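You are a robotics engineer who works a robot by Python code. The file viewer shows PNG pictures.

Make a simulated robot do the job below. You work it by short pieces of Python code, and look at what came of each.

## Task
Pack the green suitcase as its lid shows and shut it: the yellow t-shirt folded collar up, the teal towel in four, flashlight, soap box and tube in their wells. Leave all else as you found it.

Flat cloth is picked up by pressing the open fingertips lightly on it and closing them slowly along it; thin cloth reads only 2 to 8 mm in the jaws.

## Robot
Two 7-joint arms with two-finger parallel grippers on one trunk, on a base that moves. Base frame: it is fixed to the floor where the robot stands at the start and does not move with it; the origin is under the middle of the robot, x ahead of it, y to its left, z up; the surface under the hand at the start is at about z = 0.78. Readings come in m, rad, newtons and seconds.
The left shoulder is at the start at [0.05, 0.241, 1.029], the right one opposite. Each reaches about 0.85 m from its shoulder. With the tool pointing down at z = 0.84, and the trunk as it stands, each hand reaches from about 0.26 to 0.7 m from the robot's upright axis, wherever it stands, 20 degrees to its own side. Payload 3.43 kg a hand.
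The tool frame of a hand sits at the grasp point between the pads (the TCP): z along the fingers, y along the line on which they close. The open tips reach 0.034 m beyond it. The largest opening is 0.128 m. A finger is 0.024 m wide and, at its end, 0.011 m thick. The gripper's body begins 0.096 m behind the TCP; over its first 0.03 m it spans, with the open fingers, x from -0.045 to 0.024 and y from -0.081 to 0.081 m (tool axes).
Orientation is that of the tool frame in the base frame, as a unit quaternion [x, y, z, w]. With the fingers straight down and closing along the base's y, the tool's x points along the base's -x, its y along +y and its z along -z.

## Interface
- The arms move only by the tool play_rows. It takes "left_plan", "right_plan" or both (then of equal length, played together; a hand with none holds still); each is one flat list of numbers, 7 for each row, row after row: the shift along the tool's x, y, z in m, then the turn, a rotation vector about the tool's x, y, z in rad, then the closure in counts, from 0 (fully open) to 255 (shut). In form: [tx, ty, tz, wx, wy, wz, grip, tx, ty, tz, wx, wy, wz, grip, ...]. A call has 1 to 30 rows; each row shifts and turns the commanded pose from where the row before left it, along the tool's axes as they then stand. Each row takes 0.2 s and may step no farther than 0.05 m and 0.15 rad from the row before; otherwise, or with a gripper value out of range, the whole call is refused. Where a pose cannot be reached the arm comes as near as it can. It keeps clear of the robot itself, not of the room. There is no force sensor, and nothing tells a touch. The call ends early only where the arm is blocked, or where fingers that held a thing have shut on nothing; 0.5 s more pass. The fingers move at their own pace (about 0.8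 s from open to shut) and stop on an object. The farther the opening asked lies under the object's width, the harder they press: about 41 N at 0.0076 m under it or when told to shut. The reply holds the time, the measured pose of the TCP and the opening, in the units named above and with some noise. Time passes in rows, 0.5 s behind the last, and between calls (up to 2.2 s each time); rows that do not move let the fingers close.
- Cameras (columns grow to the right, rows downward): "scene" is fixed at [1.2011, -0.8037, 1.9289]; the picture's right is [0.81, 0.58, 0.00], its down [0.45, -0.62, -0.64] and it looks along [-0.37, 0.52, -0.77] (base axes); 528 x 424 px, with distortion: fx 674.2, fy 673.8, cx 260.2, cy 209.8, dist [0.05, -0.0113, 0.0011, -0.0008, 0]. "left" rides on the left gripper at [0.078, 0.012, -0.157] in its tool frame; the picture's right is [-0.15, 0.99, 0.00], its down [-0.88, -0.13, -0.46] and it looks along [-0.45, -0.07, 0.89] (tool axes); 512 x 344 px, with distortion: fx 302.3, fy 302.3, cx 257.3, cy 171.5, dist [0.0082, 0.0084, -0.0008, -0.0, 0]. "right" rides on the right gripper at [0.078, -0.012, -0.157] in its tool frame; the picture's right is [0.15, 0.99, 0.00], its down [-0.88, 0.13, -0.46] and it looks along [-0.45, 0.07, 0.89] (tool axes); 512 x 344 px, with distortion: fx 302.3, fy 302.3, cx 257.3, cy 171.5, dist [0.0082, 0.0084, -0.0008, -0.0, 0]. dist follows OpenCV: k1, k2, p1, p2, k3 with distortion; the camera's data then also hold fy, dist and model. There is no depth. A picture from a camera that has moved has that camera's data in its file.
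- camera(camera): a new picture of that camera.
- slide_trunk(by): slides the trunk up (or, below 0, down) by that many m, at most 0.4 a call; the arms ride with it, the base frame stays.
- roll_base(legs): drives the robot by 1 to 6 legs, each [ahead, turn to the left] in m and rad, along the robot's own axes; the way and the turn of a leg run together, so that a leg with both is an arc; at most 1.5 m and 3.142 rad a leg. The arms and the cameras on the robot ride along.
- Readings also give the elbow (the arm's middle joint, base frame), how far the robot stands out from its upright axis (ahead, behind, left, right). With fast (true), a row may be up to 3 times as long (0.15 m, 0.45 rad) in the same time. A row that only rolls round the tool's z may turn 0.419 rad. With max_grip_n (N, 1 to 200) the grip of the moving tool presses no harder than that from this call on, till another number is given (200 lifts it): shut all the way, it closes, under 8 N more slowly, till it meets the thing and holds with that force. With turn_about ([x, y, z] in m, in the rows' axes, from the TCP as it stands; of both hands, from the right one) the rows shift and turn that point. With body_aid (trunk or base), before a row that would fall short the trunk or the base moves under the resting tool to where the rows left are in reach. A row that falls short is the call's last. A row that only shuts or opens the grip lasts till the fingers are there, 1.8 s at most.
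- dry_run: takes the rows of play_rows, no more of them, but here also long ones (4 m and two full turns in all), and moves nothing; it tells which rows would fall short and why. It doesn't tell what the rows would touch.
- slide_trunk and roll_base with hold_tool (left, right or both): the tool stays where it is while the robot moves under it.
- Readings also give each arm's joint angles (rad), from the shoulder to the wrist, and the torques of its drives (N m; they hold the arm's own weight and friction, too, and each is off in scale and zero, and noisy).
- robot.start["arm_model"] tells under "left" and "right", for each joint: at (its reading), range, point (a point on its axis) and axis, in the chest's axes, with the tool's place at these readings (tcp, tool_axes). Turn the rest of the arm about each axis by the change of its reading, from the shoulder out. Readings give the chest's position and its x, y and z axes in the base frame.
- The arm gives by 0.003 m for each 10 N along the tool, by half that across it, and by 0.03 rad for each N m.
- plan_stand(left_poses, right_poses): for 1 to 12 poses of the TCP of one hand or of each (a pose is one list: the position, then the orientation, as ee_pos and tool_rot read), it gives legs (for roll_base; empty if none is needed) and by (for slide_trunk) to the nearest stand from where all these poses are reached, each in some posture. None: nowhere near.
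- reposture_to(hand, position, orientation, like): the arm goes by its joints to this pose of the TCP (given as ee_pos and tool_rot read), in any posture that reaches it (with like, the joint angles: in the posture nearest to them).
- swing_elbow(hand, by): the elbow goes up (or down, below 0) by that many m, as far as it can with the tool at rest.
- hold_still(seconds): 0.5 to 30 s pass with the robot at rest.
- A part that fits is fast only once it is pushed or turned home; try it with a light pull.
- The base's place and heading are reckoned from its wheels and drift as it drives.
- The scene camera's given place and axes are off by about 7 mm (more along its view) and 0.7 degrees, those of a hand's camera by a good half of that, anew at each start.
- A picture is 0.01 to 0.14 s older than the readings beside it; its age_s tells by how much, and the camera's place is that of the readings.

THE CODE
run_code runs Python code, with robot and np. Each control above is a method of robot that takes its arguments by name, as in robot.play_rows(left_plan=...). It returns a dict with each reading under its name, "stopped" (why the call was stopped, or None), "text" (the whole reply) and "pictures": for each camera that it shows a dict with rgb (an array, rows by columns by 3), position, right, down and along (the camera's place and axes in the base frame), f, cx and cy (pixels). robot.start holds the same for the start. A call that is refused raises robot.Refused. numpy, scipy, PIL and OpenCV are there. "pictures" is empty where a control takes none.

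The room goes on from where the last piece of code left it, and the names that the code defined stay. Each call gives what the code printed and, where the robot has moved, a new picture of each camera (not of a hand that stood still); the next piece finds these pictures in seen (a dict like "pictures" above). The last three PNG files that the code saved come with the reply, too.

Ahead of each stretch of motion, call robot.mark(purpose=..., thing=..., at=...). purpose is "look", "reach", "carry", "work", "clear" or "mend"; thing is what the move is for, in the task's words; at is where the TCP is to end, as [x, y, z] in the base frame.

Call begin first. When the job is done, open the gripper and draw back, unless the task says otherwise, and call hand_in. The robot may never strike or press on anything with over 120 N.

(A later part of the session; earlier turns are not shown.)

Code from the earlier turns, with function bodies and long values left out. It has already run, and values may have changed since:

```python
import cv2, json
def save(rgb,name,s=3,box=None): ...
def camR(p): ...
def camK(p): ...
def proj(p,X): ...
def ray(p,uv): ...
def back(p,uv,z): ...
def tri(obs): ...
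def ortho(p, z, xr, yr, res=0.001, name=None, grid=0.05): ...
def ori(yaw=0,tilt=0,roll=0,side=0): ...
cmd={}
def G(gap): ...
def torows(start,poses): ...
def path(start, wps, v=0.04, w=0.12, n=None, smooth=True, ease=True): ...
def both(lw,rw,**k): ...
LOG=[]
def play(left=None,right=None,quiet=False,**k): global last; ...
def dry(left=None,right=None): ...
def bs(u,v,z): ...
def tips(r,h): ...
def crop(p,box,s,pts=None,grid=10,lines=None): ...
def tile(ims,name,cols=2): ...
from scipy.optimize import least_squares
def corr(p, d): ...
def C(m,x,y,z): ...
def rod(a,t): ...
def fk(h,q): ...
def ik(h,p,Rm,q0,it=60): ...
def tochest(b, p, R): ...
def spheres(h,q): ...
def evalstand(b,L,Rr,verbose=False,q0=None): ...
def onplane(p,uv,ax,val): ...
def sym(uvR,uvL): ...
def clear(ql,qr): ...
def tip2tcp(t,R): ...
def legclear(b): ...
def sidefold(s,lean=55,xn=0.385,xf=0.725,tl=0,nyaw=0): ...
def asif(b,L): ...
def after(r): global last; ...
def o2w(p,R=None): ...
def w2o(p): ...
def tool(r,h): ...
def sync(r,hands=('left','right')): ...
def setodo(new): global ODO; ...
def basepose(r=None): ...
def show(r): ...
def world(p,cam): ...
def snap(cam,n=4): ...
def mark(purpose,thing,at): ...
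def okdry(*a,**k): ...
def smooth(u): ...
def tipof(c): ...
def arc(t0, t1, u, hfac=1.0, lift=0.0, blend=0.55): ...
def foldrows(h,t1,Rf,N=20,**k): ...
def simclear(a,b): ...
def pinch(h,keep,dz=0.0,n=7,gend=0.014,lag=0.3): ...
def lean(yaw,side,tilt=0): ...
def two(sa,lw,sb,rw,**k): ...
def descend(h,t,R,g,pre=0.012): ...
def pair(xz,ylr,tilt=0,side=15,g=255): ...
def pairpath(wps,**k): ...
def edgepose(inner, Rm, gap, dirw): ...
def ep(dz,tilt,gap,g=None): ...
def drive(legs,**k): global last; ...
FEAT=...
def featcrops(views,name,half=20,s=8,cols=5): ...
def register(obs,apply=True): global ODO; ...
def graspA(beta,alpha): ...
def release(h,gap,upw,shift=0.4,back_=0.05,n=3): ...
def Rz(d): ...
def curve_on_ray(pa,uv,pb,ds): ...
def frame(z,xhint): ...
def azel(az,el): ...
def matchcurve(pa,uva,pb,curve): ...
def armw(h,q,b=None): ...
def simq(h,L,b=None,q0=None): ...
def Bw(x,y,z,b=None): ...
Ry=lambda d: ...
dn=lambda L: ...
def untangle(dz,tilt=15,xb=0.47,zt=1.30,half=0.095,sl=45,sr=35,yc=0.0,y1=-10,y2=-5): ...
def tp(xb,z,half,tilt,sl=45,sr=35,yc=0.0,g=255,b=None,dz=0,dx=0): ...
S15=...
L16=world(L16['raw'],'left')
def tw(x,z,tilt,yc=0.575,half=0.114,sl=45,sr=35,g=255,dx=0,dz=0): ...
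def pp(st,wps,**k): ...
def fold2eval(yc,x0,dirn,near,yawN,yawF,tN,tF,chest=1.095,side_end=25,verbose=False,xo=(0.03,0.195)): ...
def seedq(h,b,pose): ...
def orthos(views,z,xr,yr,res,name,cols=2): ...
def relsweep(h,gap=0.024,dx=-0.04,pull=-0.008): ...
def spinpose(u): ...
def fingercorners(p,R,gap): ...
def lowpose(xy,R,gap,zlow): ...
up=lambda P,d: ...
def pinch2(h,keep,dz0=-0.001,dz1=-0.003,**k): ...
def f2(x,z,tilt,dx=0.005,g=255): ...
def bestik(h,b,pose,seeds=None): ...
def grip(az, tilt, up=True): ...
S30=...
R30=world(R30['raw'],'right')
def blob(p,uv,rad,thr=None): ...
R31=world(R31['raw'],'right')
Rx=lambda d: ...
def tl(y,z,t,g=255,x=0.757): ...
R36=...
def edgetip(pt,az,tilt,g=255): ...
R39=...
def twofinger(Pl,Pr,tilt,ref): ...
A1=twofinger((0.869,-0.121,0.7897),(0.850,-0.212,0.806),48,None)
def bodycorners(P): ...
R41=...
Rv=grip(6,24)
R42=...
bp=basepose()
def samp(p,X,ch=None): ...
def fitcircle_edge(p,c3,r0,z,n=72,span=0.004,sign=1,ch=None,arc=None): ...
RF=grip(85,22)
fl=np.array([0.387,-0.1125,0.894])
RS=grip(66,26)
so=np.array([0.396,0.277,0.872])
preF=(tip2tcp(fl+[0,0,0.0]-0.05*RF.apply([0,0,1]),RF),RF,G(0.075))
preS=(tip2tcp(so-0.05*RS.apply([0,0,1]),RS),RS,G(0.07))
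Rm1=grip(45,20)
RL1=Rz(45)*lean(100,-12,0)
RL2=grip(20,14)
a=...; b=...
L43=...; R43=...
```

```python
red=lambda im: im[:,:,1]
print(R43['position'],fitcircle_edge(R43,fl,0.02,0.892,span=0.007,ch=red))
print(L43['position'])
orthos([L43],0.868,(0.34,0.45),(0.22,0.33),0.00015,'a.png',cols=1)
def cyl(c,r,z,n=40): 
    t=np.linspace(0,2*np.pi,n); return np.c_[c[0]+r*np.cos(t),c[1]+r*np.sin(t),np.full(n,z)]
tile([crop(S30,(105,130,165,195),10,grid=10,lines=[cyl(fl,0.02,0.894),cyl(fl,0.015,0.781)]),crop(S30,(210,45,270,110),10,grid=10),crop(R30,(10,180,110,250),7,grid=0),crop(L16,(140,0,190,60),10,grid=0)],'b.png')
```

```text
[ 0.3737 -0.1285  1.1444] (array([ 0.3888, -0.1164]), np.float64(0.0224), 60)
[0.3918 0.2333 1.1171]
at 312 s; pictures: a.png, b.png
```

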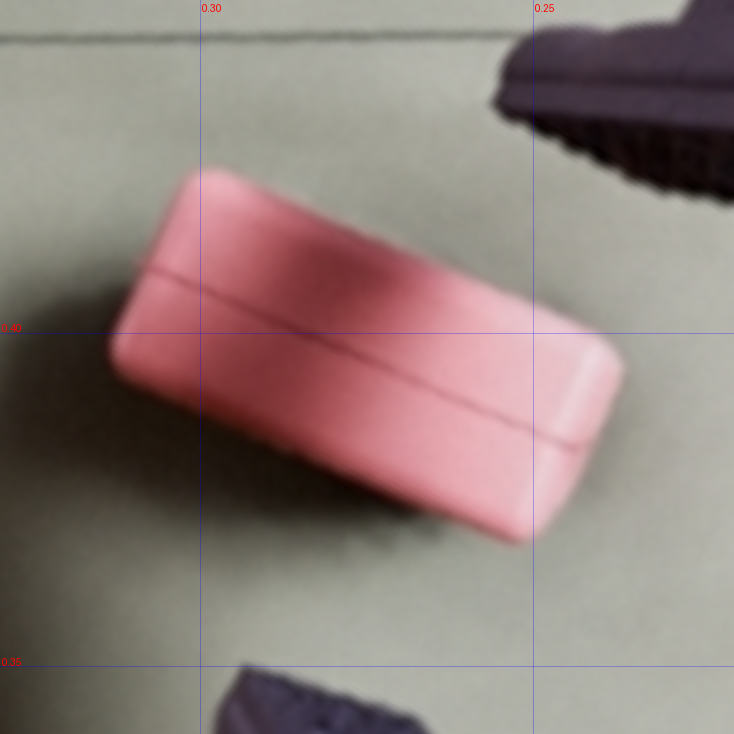

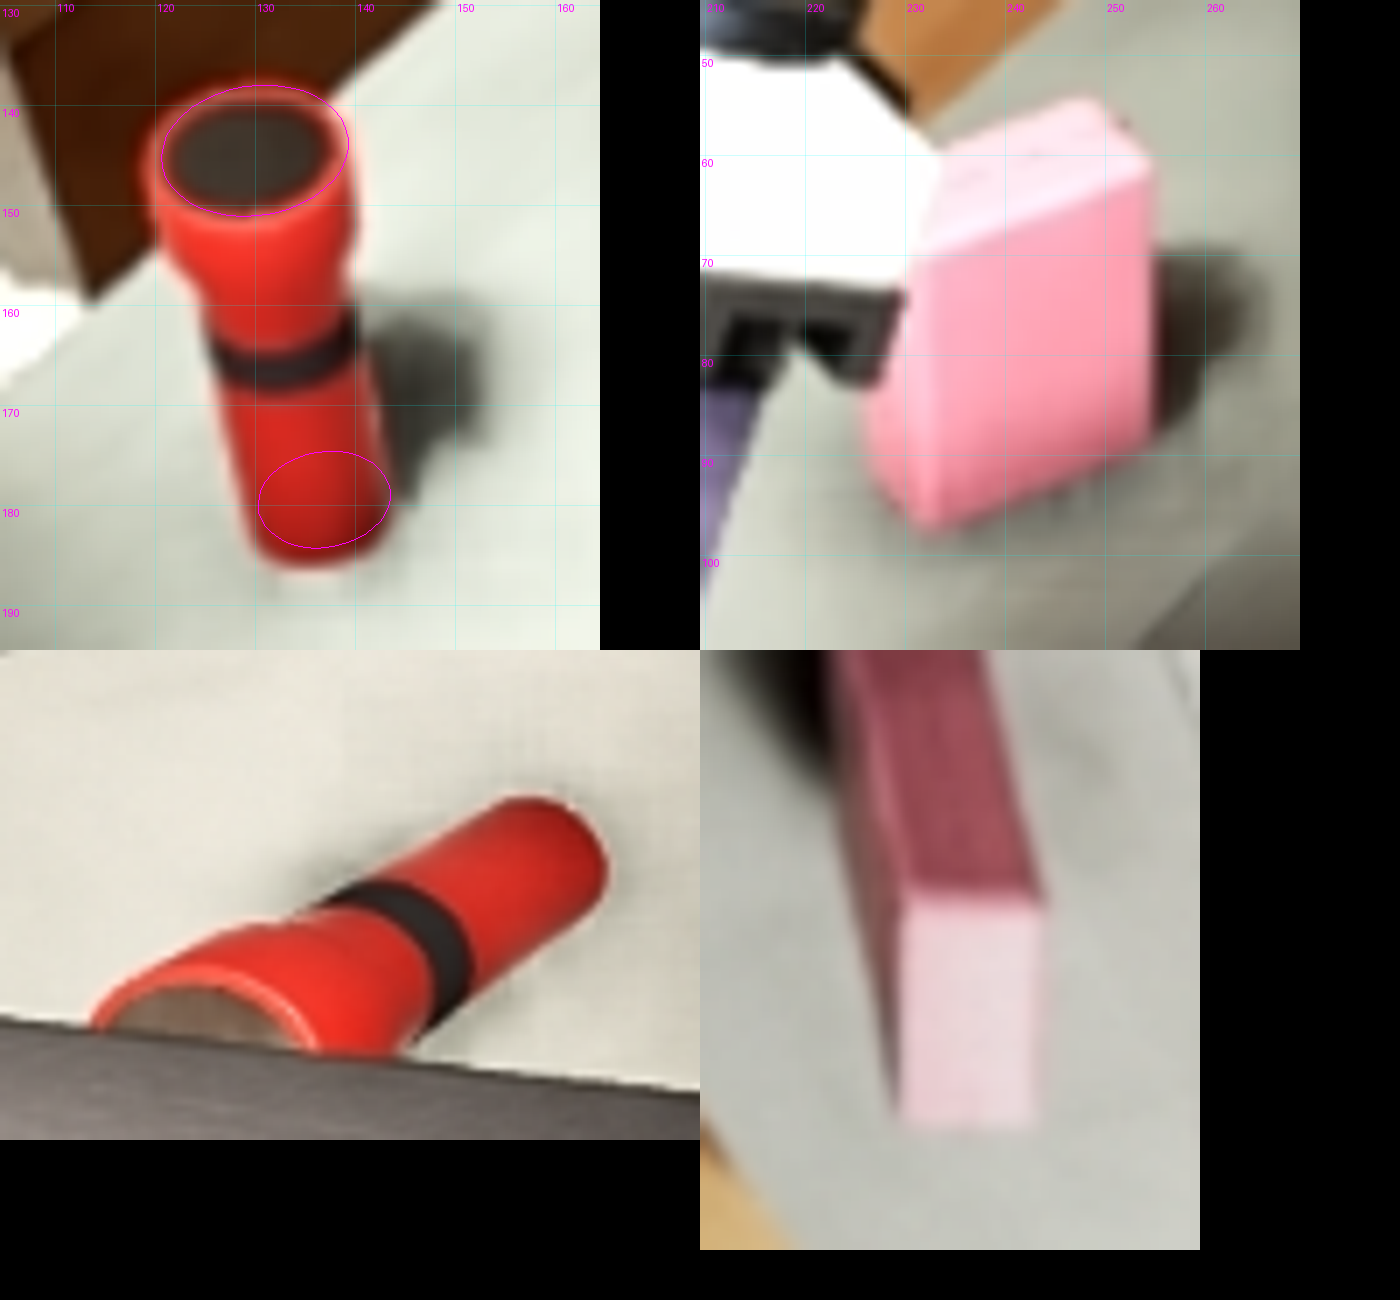

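```python
def fitrect(p,c,az,L,Wd,z,sign=1,ch=None,span=0.005,frac=(0.7,0.6),sides=(0,1,2,3)):
    c=np.array(c[:2],float)
    for it in range(3):
        u=np.array([np.cos(np.radians(az)),np.sin(np.radians(az))]); v=np.array([-u[1],u[0]]); res={}
        for k,(n,t,d,l,f) in enumerate(((u,v,L/2,Wd/2,frac[1]),(-u,v,L/2,Wd/2,frac[1]),(v,u,Wd/2,L/2,frac[0]),(-v,u,Wd/2,L/2,frac[0]))):
            ts=np.linspace(-f*l,f*l,15); ds=[]
            for tt in ts:
                rs=np.linspace(d-span,d+span,51); X=np.c_[c+np.outer(rs,n)+tt*t,np.full(51,z)]
                g=sign*np.gradient(np.convolve(samp(p,X,ch),np.ones(7)/7,'same'))[5:-5]; ds.append(rs[g.argmax()+5])
            res[k]=np.polyfit(ts,ds,1)
        az+=np.degrees((res[2][0]-res[3][0])/2); c=c+u*(res[0][1]-res[1][1])/2+v*(res[2][1]-res[3][1])/2; L=res[0][1]+res[1][1]; Wd=res[2][1]+res[3][1]
    return c.round(4),round(az,2),round(L,4),round(Wd,4)
chroma=lambda im:(im[:,:,1]-im[:,:,0])/(im.sum(2)+20)
for z in (0.868,0.872,0.876): print(z,fitrect(L43,(0.3965,0.2755),67,0.07,0.032,z,ch=chroma))
B0=back(S15,(232.3,97.8),0.781)[0]; print(B0)
for z in (0.866,0.870,0.874,0.878): print(z,proj(S15,[B0[0],B0[1],z]).round(1))
print(tri([(L43,(252,118)),(S15,(239.7,63))]))
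tile([crop(R31,(340,90,410,180),8,grid=10),crop(S15,(215,45,265,105),12,grid=5)],'a.png')
```

```text
0.868 (array([0.3959, 0.2755]), np.float64(67.84), np.float64(0.0736), np.float64(0.0357))
0.872 (array([0.3958, 0.2748]), np.float64(67.88), np.float64(0.0725), np.float64(0.0351))
0.876 (array([0.3957, 0.2741]), np.float64(67.88), np.float64(0.0713), np.float64(0.0345))
[0.3965 0.2416 0.781 ]
0.866 [[231.5  71.5]]
0.87 [[231.5  70.2]]
0.874 [[231.4  68.9]]
0.878 [[231.4  67.6]]
(array([0.3971, 0.2753, 0.8708]), [[-0.0, 0.1], [0.0, -0.0]])
at 312 s; pictures: a.png
```

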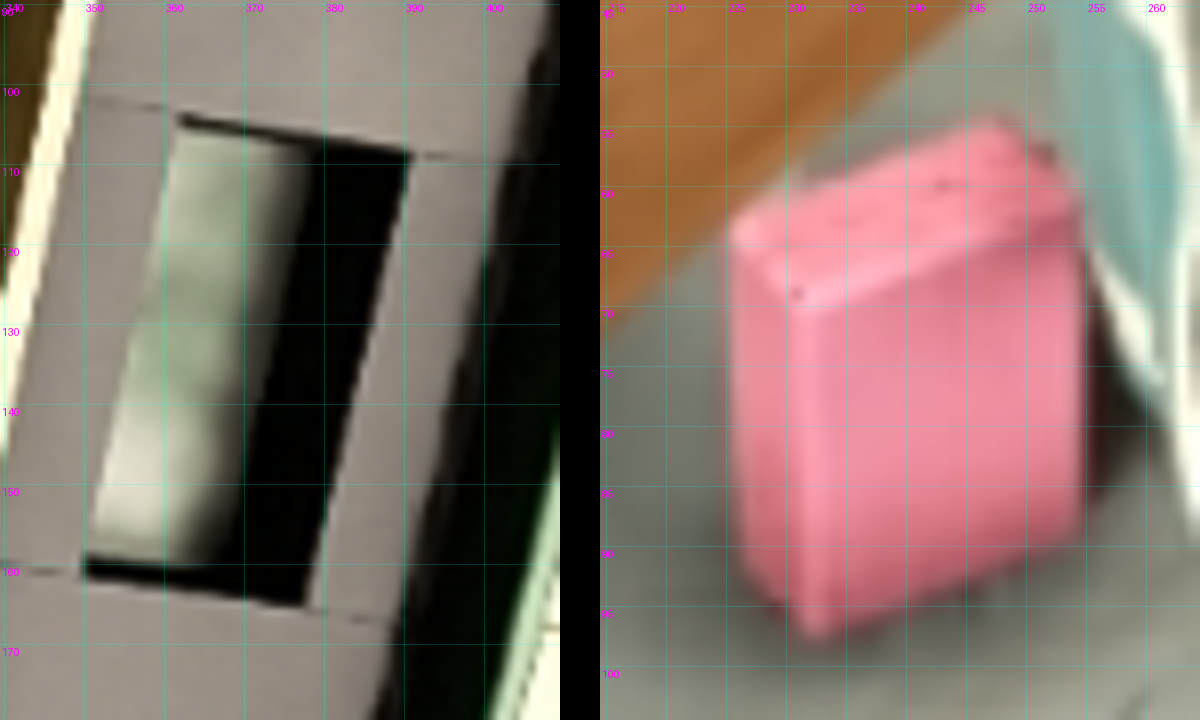

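```python
Wc=back(R31,[(361.6,103.6),(391.2,108.4),(377.8,165.3),(349.6,161.6)],0.819); print(Wc.round(4),Wc.mean(0))
print(np.linalg.norm(Wc[0]-Wc[3]),np.linalg.norm(Wc[1]-Wc[2]),np.linalg.norm(Wc[0]-Wc[1]),np.linalg.norm(Wc[3]-Wc[2]),np.degrees(np.arctan2(*(Wc[0]+Wc[1]-Wc[2]-Wc[3])[1::-1])))
print(fitrect(L43,(0.3965,0.2755),67,0.07,0.032,0.869,ch=lambda im:im[:,:,1]))
fl=np.array([0.3888,-0.1164,0.894]); RF=grip(85,22)
gF=(tip2tcp(fl+[0,0,-0.009]+0.015*RF.apply([0,0,1]),RF),RF,G(0.058))
print(fingercorners(gF[0],RF,0.044).round(3))
b=path('right',[gF],v=0.025)
if okdry(None,b):
    mark('reach','flashlight',gF[0]); r=play(None,b)
    R44=snap('right'); S44=snap('scene')
    tile([crop(R44,(170,60,350,220),4,grid=0,lines=[cyl(fl,0.022,0.892)]),crop(S44,(85,100,175,200),7,grid=0)],'a.png')
```

```text
[[ 0.7963 -0.2927  0.819 ]
 [ 0.7964 -0.3308  0.819 ]
 [ 0.7238 -0.3317  0.819 ]
 [ 0.7229 -0.2942  0.819 ]] [ 0.7598 -0.3124  0.819 ]
0.07337322185854042 0.07269343506124502 0.0380879310768844 0.037509463160884 0.9750865142166255
(array([0.3947, 0.28  ]), np.float64(63.06), np.float64(0.0671), np.float64(0.0381))
[[ 0.366 -0.12   0.867]
 [ 0.368 -0.098  0.876]
 [ 0.355 -0.119  0.867]
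 [ 0.357 -0.097  0.876]
 [ 0.41  -0.124  0.867]
 [ 0.412 -0.102  0.876]
 [ 0.421 -0.125  0.867]
 [ 0.423 -0.103  0.876]]
every row is in reach
left pos [0.3813 0.2438 0.9479] err [0.3 0.4 0.4] rot err 0.007 gap 0.0691 q [1.456, 1.103, -1.443, 2.304, -2.004, 1.833, 2.021]
right pos [ 0.3875 -0.1232  0.9025] err [-0.7  0.3 -0.1] rot err 0.004 gap 0.0583 q [1.379, 0.684, -1.543, 2.377, -1.916, 1.271, 0.485]
t 313.7 stopped None base [ 0.076 -0.167 14.803  1.16 ]
at 314 s; pictures: scene, right, a.png
```

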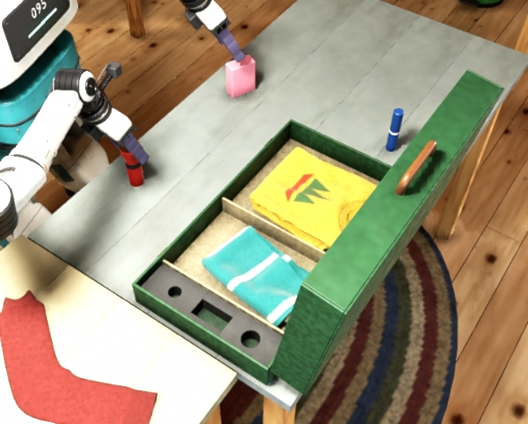

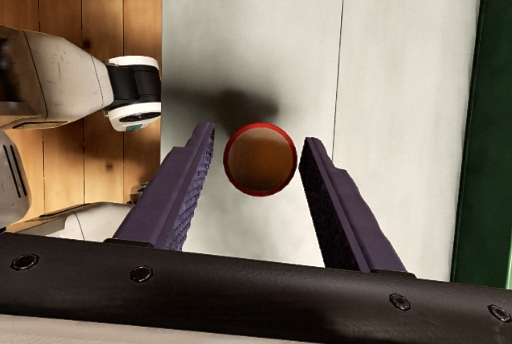

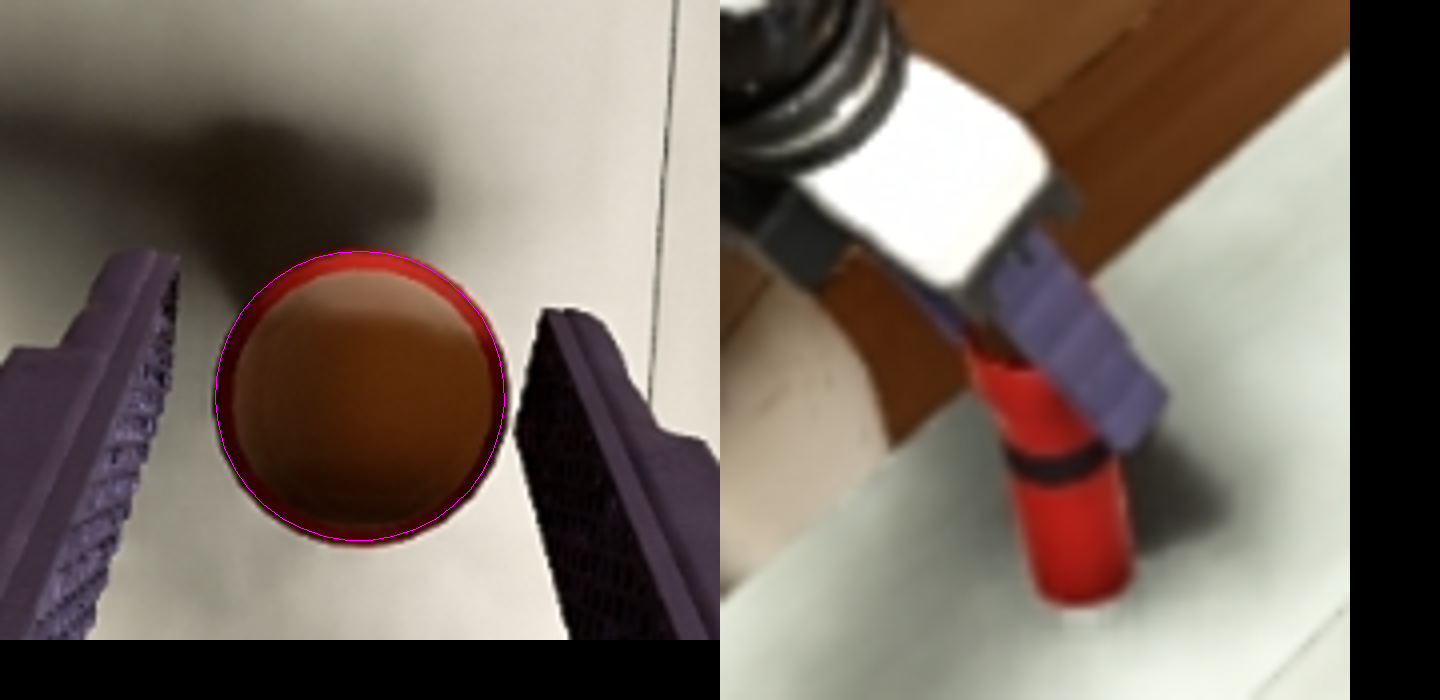

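```python
c0=fitcircle_edge(R44,fl,0.022,0.892,span=0.005,ch=red); print(c0)
b=[(gF[0],RF,255)]
r=play(None,b,max_grip_n=15)
R45=snap('right'); c1=fitcircle_edge(R45,fl,0.022,0.892,span=0.005,ch=red); print(c1)
pm,Rm_=tool(r,'right')[:2]
print(pm,Rm_.as_quat())
```

```text
(array([ 0.3891, -0.1168]), np.float64(0.0225), 58)
left pos [0.3813 0.2438 0.9479] err [0.3 0.4 0.4] rot err 0.004 gap 0.0691 q [1.456, 1.103, -1.443, 2.302, -2.004, 1.834, 2.021]
right pos [ 0.3877 -0.1232  0.9025] err [-0.5  0.3 -0.1] rot err 0.004 gap 0.0428 q [1.379, 0.684, -1.545, 2.377, -1.916, 1.271, 0.485]
t 315.6 stopped None base [ 0.076 -0.167 14.803  1.16 ]
(array([ 0.388 , -0.1167]), np.float64(0.0226), 45)
[ 0.3877 -0.1232  0.9025] [ 0.7227  0.6644  0.1395 -0.1295]
at 316 s; pictures: scene, right
```

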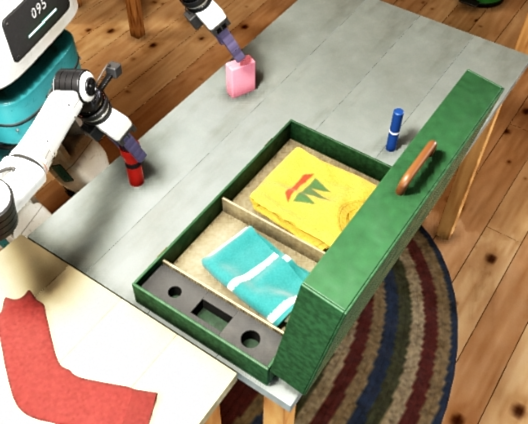

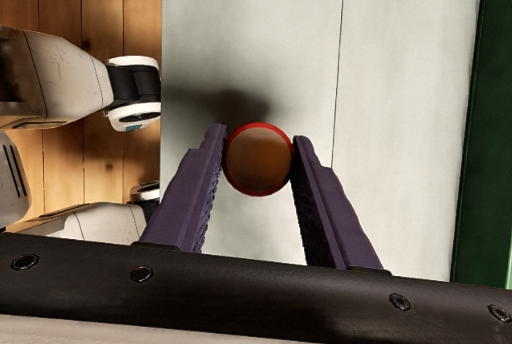

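```python
offF=Rm_.inv().apply(np.array([0.3882,-0.1167,0.781])-pm); print(offF)
def held(off,pt,R,g=255): return (np.array(pt,float)-R.apply(off),R,g)
wF=np.array([0.850,-0.3116])
RFp=grip(8,22)
rw=[held(offF,(0.390,-0.117,0.815),RF),held(offF,(0.47,-0.16,0.875),grip(65,22)),held(offF,(0.68,-0.26,0.885),grip(28,22)),held(offF,(0.835,-0.308,0.862),grip(10,22)),held(offF,(wF[0],wF[1],0.834),RFp)]
so=np.array([0.3959,0.2752,0.872]); RS=grip(67.8,26)
gS=(tip2tcp(so+[0,0,-0.011]+0.017*RS.apply([0,0,1]),RS),RS,G(0.05))
b=path('right',rw,v=0.036); a=path('left',[gS],n=len(b)//2)
simclear(a,b)
a+= [a[-1]]*(len(b)-len(a))
if okdry(a,b):
    mark('carry','flashlight',held(offF,(wF[0],wF[1],0.786),RFp)[0]); r=play(a,b)
    R46=snap('right'); S46=snap('scene'); L46=snap('left')
    pm2,Rm2=tool(r,'right')[:2]; base=pm2+Rm2.apply(offF); print(base)
    print(fitcircle_edge(R46,base,0.022,base[2]+0.111,span=0.005,ch=red))
    tile([crop(R46,(170,60,350,220),4,grid=0,lines=[cyl(wF,0.0185,0.819)]),crop(S46,(215,265,295,365),7,grid=0,lines=[cyl(wF,0.0185,0.819),cyl(base,0.016,base[2])]),crop(L46,(170,60,350,220),4,grid=0)],'a.png')
```

```text
[-0.0394  0.0002  0.1151]
model: ik err 0.000, arms 0.193, chest 0.071, min elbow 0.84
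every row is in reach
STOPPED time: 317.1
left_ee_pos: [0.3277, 0.2704, 0.9104]
left_tool_rot: [0.81, 0.541, 0.189, -0.123]
left_finger_gap: 0.0572
left_joint angles: [1.401, 1.117, -1.52, 2.255, -2.101, 1.74, 2.018]
left_joint torques: [9.12, 2.95, 5.49, 0.81, -0.73, 0.09, -0.03]
left_elbow: [0.078, 0.391, 1.134]
right_ee_pos: [0.3982, -0.1445, 0.9933]
right_tool_rot: [0.813, 0.55, 0.157, -0.106]
right_finger_gap: 0.0324
right_joint angles: [1.576, 0.82, -1.367, 2.316, -1.635, 1.401, 0.59]
right_joint torques: [9.39, 1.3, 5.76, -0.94, -0.28, -0.54, -0.04]
right_elbow: [0.407, -0.52, 1.165]
left joints allow a turn about the tool's z of: [5.061, -1.047]
right joints allow a turn about the tool's z of: [2.443, -3.491]
trunk travel left (down, up): [-0.33, 0.071]
robot x, y, heading: [0.0191, -0.1522, 0.266]
stands out: [0.46, 0.28, 0.57, 0.52]
chest position: [0.02, -0.1554, 1.1592]
chest axes: [[0.9639, 0.2662, -0.0001], [-0.2662, 0.9639, -0.0001], [0.0001, 0.0002, 1.0]]
stopped in row 5 (right hand): the held thing left the tool; the commanded pose is now the measured one
left pos [0.3867 0.2569 0.9104] err [ -6.4 -11.4  34.1] rot err 0.015 gap 0.0572 q [1.401, 1.117, -1.52, 2.255, -2.101, 1.74, 2.018]
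right pos [ 0.454  -0.1585  0.9933] err [-389.4  153.8   37.8] rot err 1.042 gap 0.0324 q [1.576, 0.82, -1.367, 2.316, -1.635, 1.401, 0.59]
t 317.1 stopped stopped in row 5 (right hand): the held thing left the tool; the commanded pose is now the measured one base [ 0.076 -0.167 14.803  1.159]
[ 0.4566 -0.1528  0.8718]
(array([ 0.456, -0.156]), np.float64(0.0221), 40)
at 319 s; pictures: scene, right, left, a.png
```

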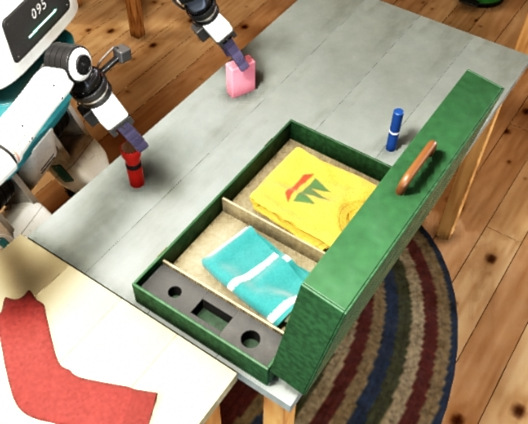

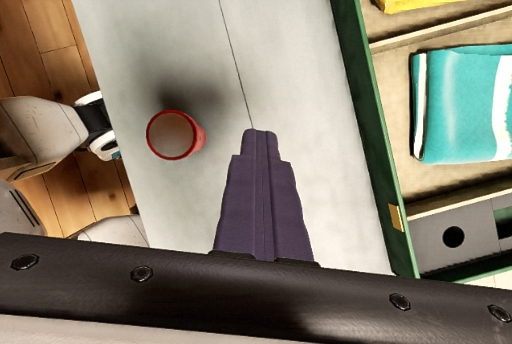

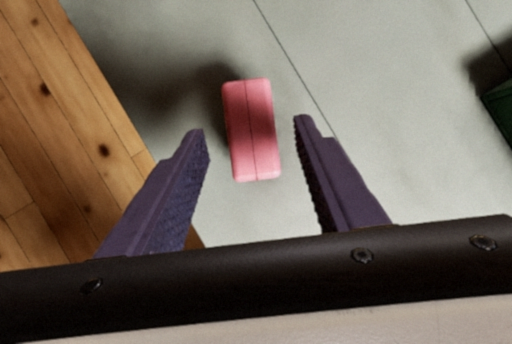

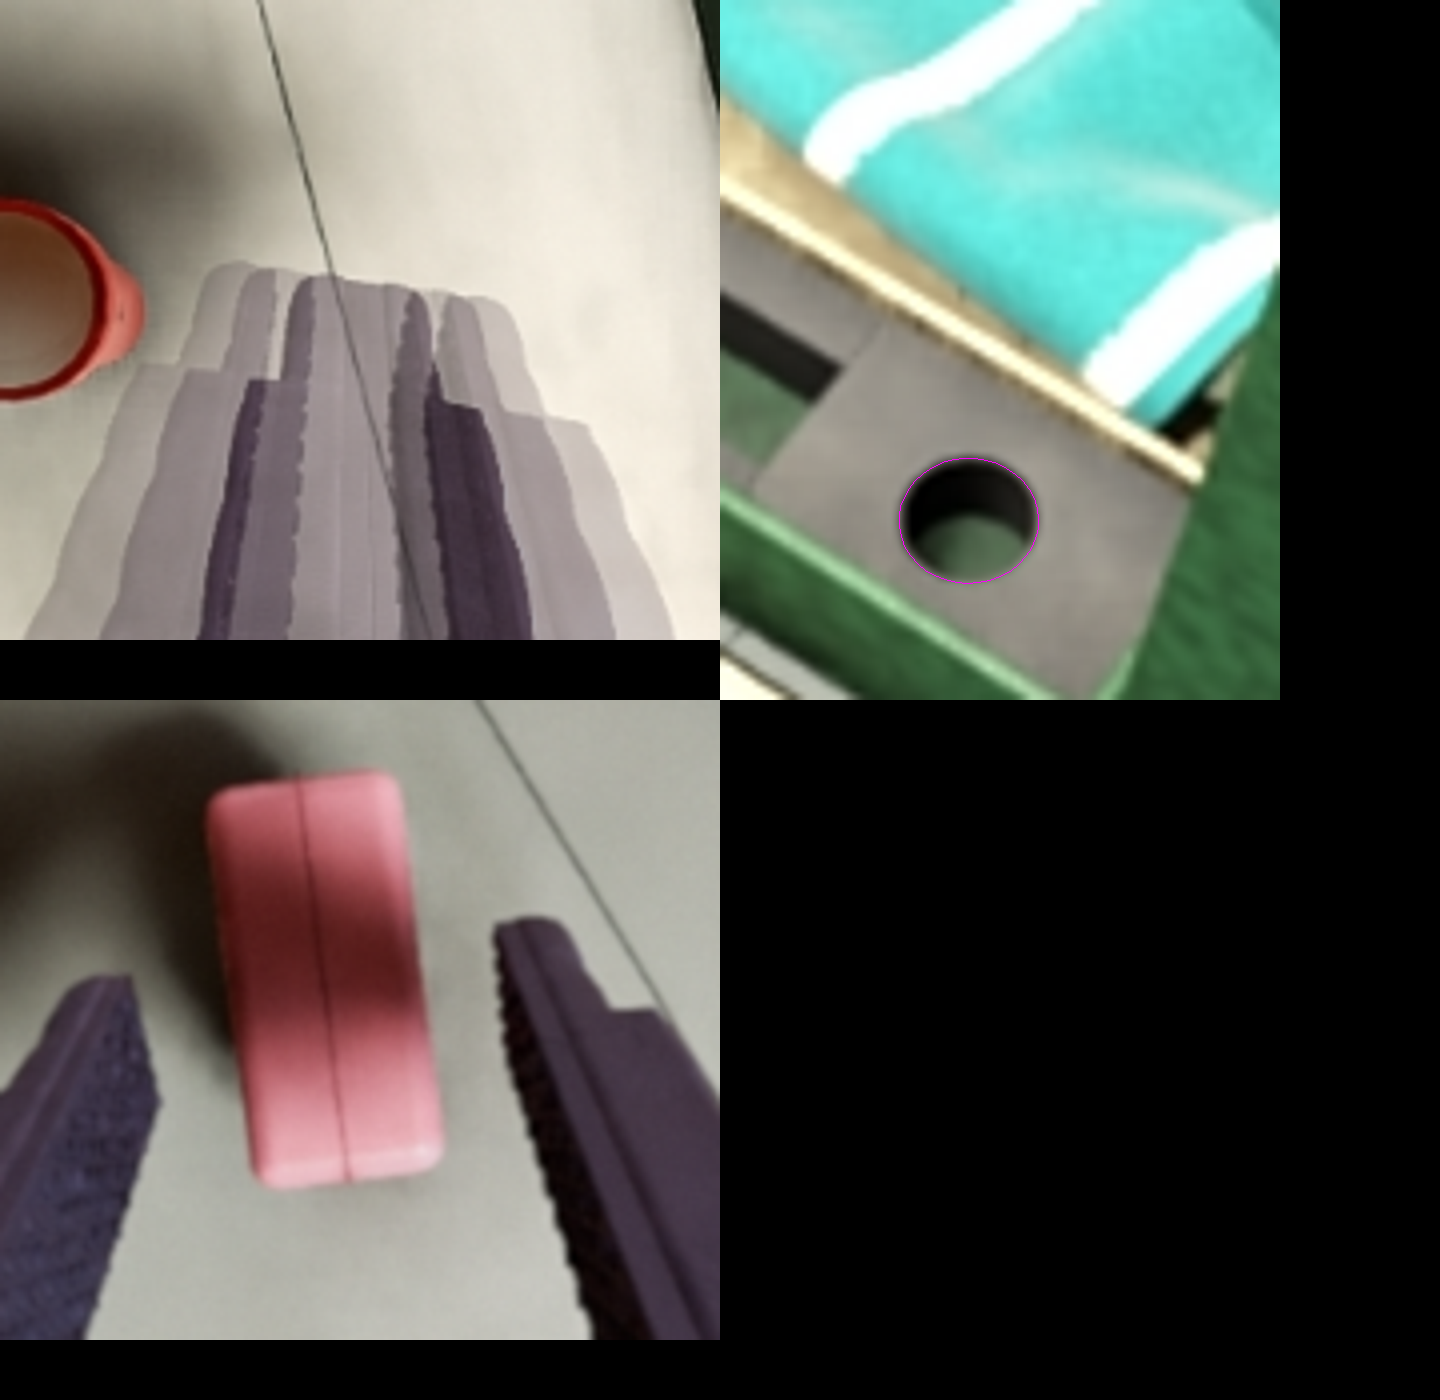

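```python
r=robot.hold_still(seconds=0.5); last=r; LOG.append(r); sync(r); show(r); print(cmd['left'][2],cmd['right'][2])
R47=snap('right'); S47=snap('scene')
print(fitcircle_edge(R47,fl,0.0225,0.892,span=0.008,ch=red,arc=(90,330)))
for r_ in LOG[-5:]: print(r_['time'],r_['right_finger_gap'],r_['right_joint torques'])
tile([crop(R47,(130,90,230,180),7,grid=0,lines=[cyl((0.3882,-0.1167),0.0225,0.892),cyl((0.3882,-0.1167),0.016,0.781)]),crop(S47,(105,120,165,195),9,grid=10),crop(S30,(105,120,165,195),9,grid=10)],'a.png')
```

```text
left pos [0.3868 0.2567 0.9106] err [0. 0. 0.] rot err 0.000 gap 0.0572 q [1.403, 1.117, -1.52, 2.255, -2.101, 1.742, 2.018]
right pos [ 0.4542 -0.1589  0.9937] err [0. 0. 0.] rot err 0.000 gap 0.0 q [1.576, 0.822, -1.365, 2.316, -1.635, 1.401, 0.586]
t 319.4 stopped None base [ 0.076 -0.167 14.803  1.159]
155.54602184087364 255.0
(array([ 0.3906, -0.1181]), np.float64(0.0224), 70)
312.4 0.0752 [9.44, 0.42, 5.56, -0.87, -0.07, -0.35, -0.04]
313.7 0.0583 [9.86, 1.24, 5.52, 1.04, -0.15, -0.56, 0.0]
315.6 0.0428 [9.85, 0.93, 5.73, 0.9, -0.13, -0.5, -0.03]
317.1 0.0324 [9.39, 1.3, 5.76, -0.94, -0.28, -0.54, -0.04]
319.4 0.0 [9.95, 0.65, 6.13, -1.17, -0.19, -0.45, -0.01]
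at 319 s; pictures: scene, a.png
```

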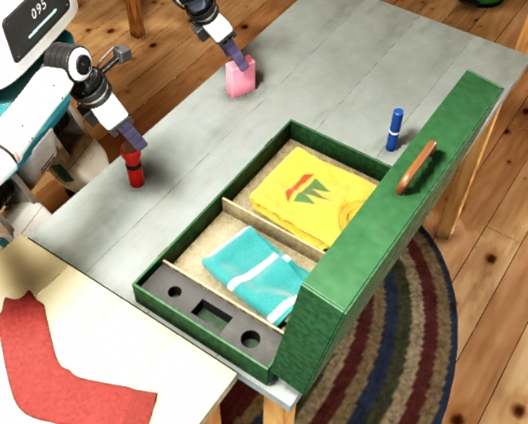

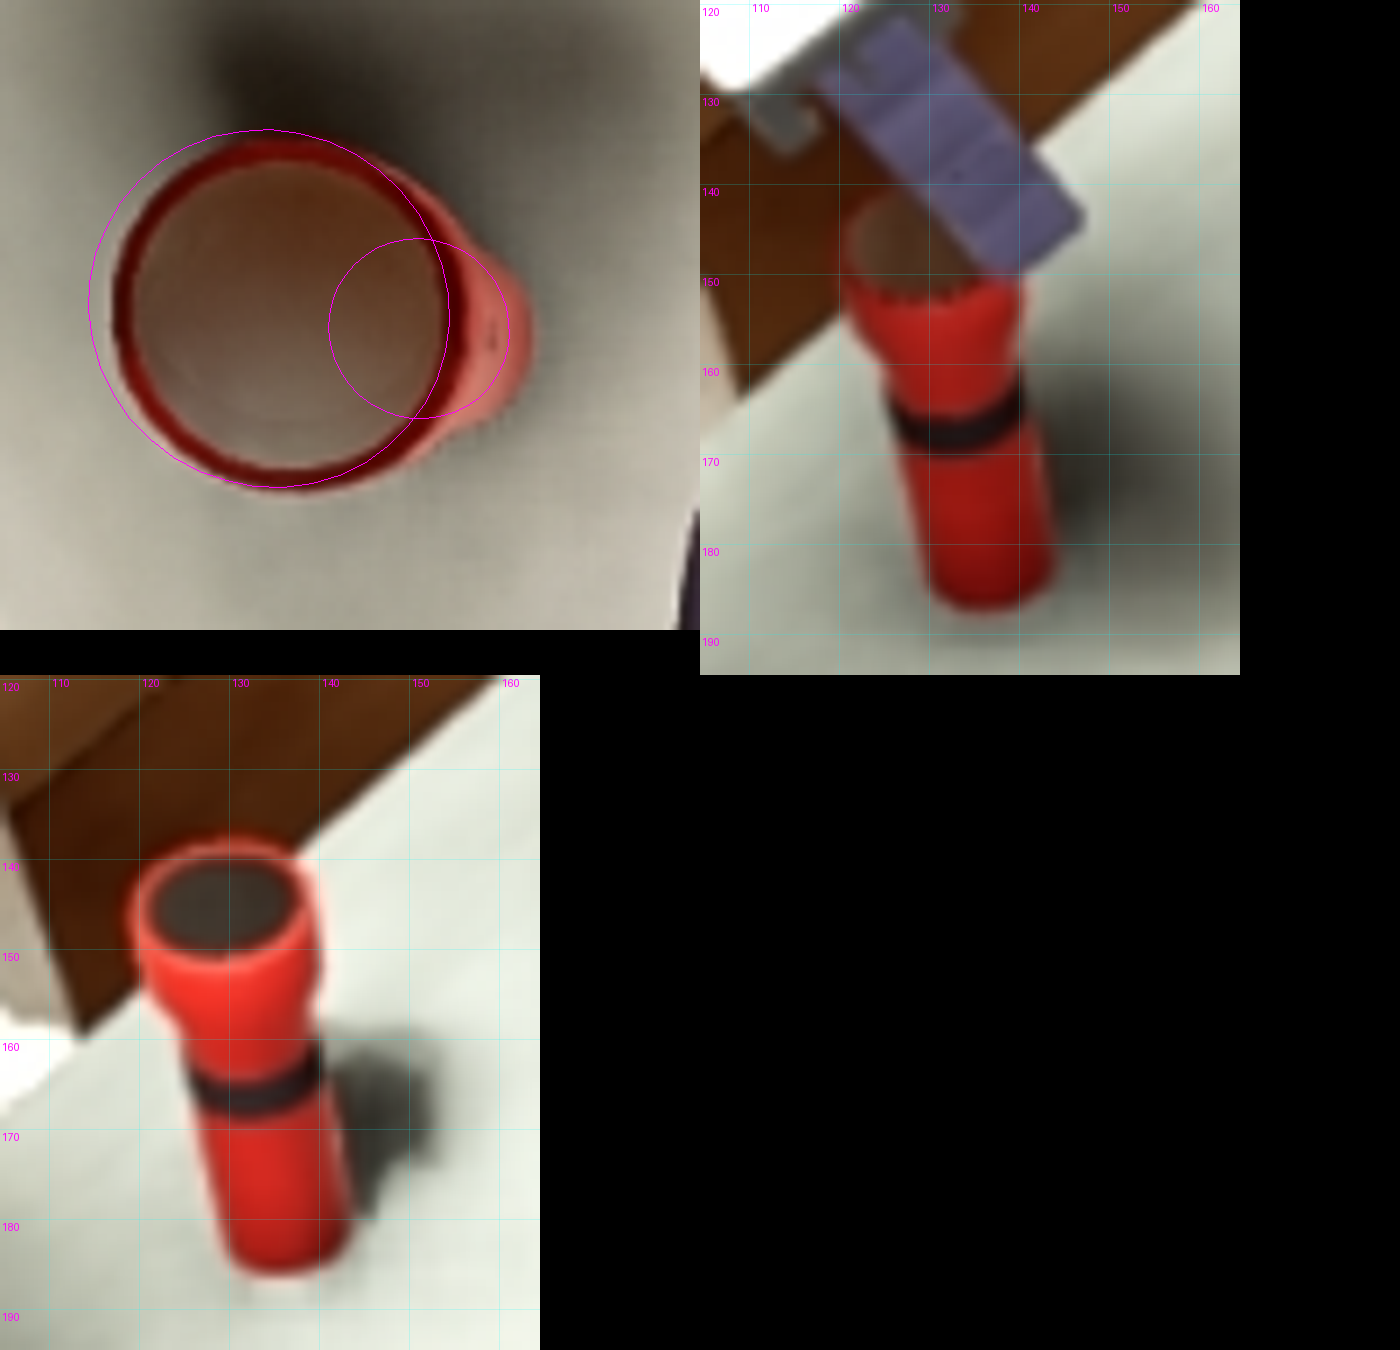

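```python
fl=np.array([0.3905,-0.118,0.894]); RF=grip(85,22); zF=RF.apply([0,0,1])
gF=(tip2tcp(fl+[0,0,-0.010]+0.024*zF,RF),RF,G(0.06))
pre=(tip2tcp(fl+[0.002,0,0.0]-0.028*zF,RF),RF,G(0.068))
b=[(cmd['right'][0],cmd['right'][1],G(0.068))]+path((cmd['right'][0],cmd['right'][1],G(0.068)),[pre,gF],v=0.022)
simclear(None,b)
if okdry(None,b):
    mark('mend','flashlight',gF[0]); r=play(None,b,max_grip_n=200)
    R48=snap('right',2); print(fitcircle_edge(R48,fl,0.0225,0.892,span=0.005,ch=red))
    r=play(None,[(gF[0],RF,255)])
    R49=snap('right',2); cA=fitcircle_edge(R49,fl,0.0225,0.892,span=0.005,ch=red); print(cA)
    pm,Rm_=tool(r,'right')[:2]
    r=play(None,[(gF[0]+[0,0,d],RF,255) for d in (0.003,0.009,0.015)])
    R50=snap('right',2); S50=snap('scene',2); print(fitcircle_edge(R50,fl,0.0225,0.907,span=0.005,ch=red))
    tile([crop(R49,(170,60,350,220),4,grid=0),crop(R50,(170,60,350,220),4,grid=0),crop(S50,(85,100,175,200),7,grid=10)],'a.png')
```

```text
model: ik err 0.000, arms 0.201, chest 0.069, min elbow 1.00
every row is in reach
left pos [0.3868 0.2567 0.9106] err [0. 0. 0.] rot err 0.000 gap 0.0572 q [1.403, 1.117, -1.52, 2.255, -2.101, 1.742, 2.018]
right pos [ 0.3897 -0.1214  0.8931] err [-0.5  0.3 -0.2] rot err 0.001 gap 0.0616 q [1.363, 0.682, -1.562, 2.365, -1.946, 1.257, 0.482]
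t 322.1 stopped None base [ 0.076 -0.167 14.803  1.159]
(array([ 0.3922, -0.1192]), np.float64(0.0226), 56)
left pos [0.3868 0.2567 0.9106] err [0. 0. 0.] rot err 0.000 gap 0.0572 q [1.403, 1.117, -1.52, 2.255, -2.101, 1.742, 2.018]
right pos [ 0.3897 -0.1214  0.893 ] err [-0.5  0.3 -0.3] rot err 0.001 gap 0.0425 q [1.361, 0.682, -1.562, 2.365, -1.946, 1.257, 0.482]
t 323.4 stopped None base [ 0.076 -0.167 14.803  1.159]
(array([ 0.3899, -0.1188]), np.float64(0.0227), 48)
left pos [0.3868 0.2567 0.9106] err [0. 0. 0.] rot err 0.000 gap 0.0572 q [1.403, 1.117, -1.52, 2.255, -2.101, 1.742, 2.018]
right pos [ 0.3895 -0.1217  0.9077] err [-0.7  0.  -0.6] rot err 0.001 gap 0.0425 q [1.391, 0.682, -1.531, 2.374, -1.895, 1.278, 0.485]
t 324.2 stopped None base [ 0.076 -0.167 14.803  1.159]
(array([ 0.3897, -0.1191]), np.float64(0.0226), 49)
at 324 s; pictures: scene, right, a.png
```

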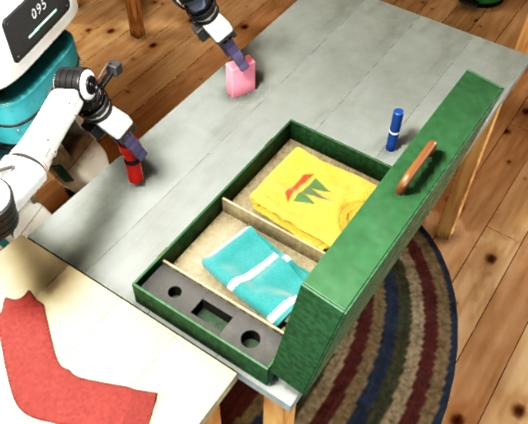

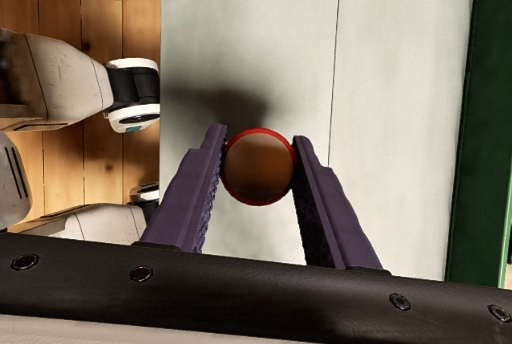

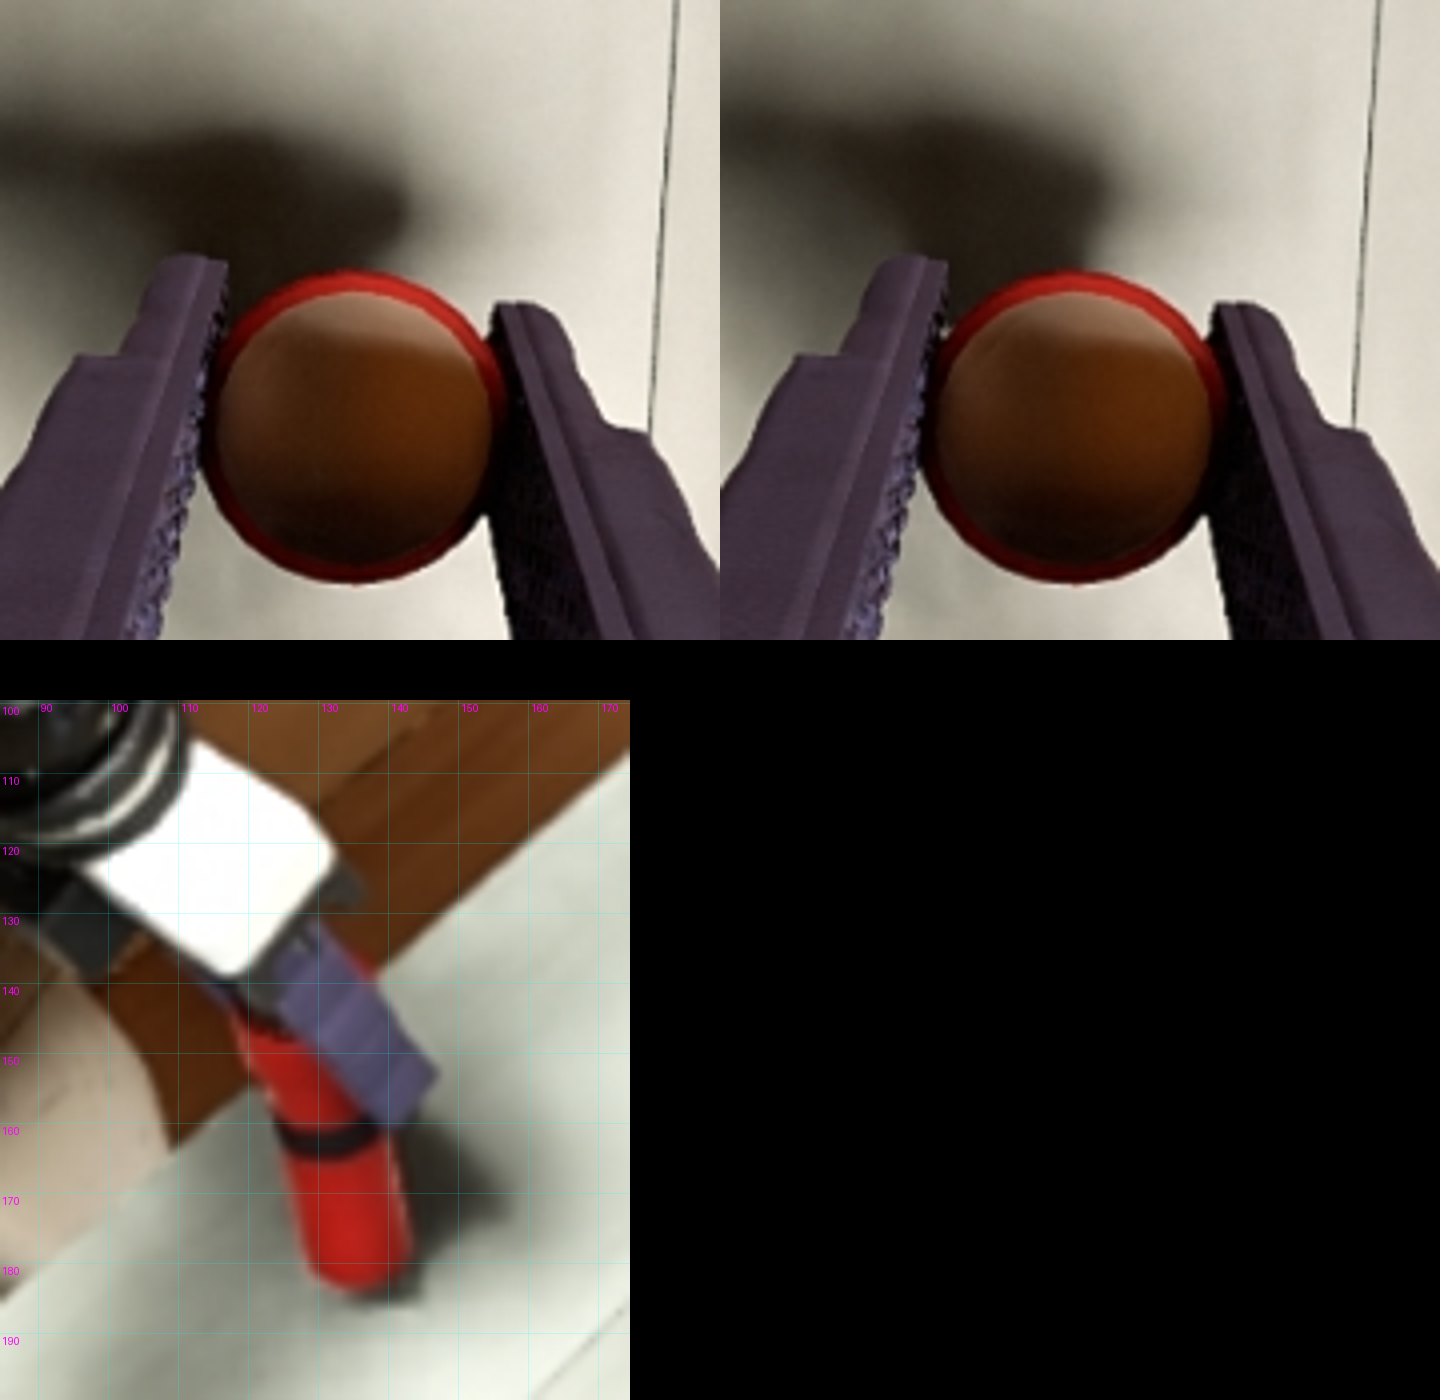

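```python
offF=Rm_.inv().apply(np.array([0.3899,-0.1188,0.781])-pm); print(offF)
RFp=grip(8,22)
rw=[held(offF,(0.393,-0.121,0.83),RF),held(offF,(0.47,-0.16,0.875),grip(65,22)),held(offF,(0.68,-0.26,0.885),grip(28,22)),held(offF,(0.835,-0.308,0.862),grip(10,22)),held(offF,(wF[0],wF[1],0.834),RFp)]
b=path('right',rw,v=0.03); a=path('left',[gS],n=5)
simclear(a,b)
a+= [a[-1]]*(len(b)-len(a))
if okdry(a,b):
    mark('carry','flashlight',held(offF,(wF[0],wF[1],0.786),RFp)[0]); r=play(a,b)
    R51=snap('right'); S51=snap('scene'); L51=snap('left')
    pm2,Rm2=tool(r,'right')[:2]; base=pm2+Rm2.apply(offF); print(base)
    print(fitcircle_edge(R51,base,0.0225,base[2]+0.111,span=0.005,ch=lambda im:(im[:,:,1]-im[:,:,0])/(im.sum(2)+20)))
    tile([crop(R51,(170,60,350,220),4,grid=0,lines=[cyl(wF,0.0185,0.819)]),crop(S51,(205,265,285,365),7,grid=0,lines=[cyl(wF,0.0185,0.819),cyl(base,0.016,base[2])]),crop(L51,(170,60,350,220),4,grid=0)],'a.png')
```

```text
[-0.0394 -0.0001  0.1049]
model: ik err 0.000, arms 0.199, chest 0.074, min elbow 0.80
every row is in reach
left pos [0.3927 0.2686 0.8765] err [-0.4  0.3  0.2] rot err 0.008 gap 0.0504 q [1.332, 1.119, -1.557, 2.196, -2.189, 1.66, 2.007]
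right pos [ 0.8471 -0.3113  0.9455] err [-0.3  0.7 -0.5] rot err 0.007 gap 0.0425 q [1.52, 0.545, -1.417, 0.81, -1.84, 1.278, 0.393]
t 328.7 stopped None base [ 0.076 -0.167 14.803  1.159]
[ 0.8499 -0.3114  0.8335]
(array([ 0.8497, -0.3097]), np.float64(0.0229), 61)
at 329 s; pictures: scene, right, left, a.png
```

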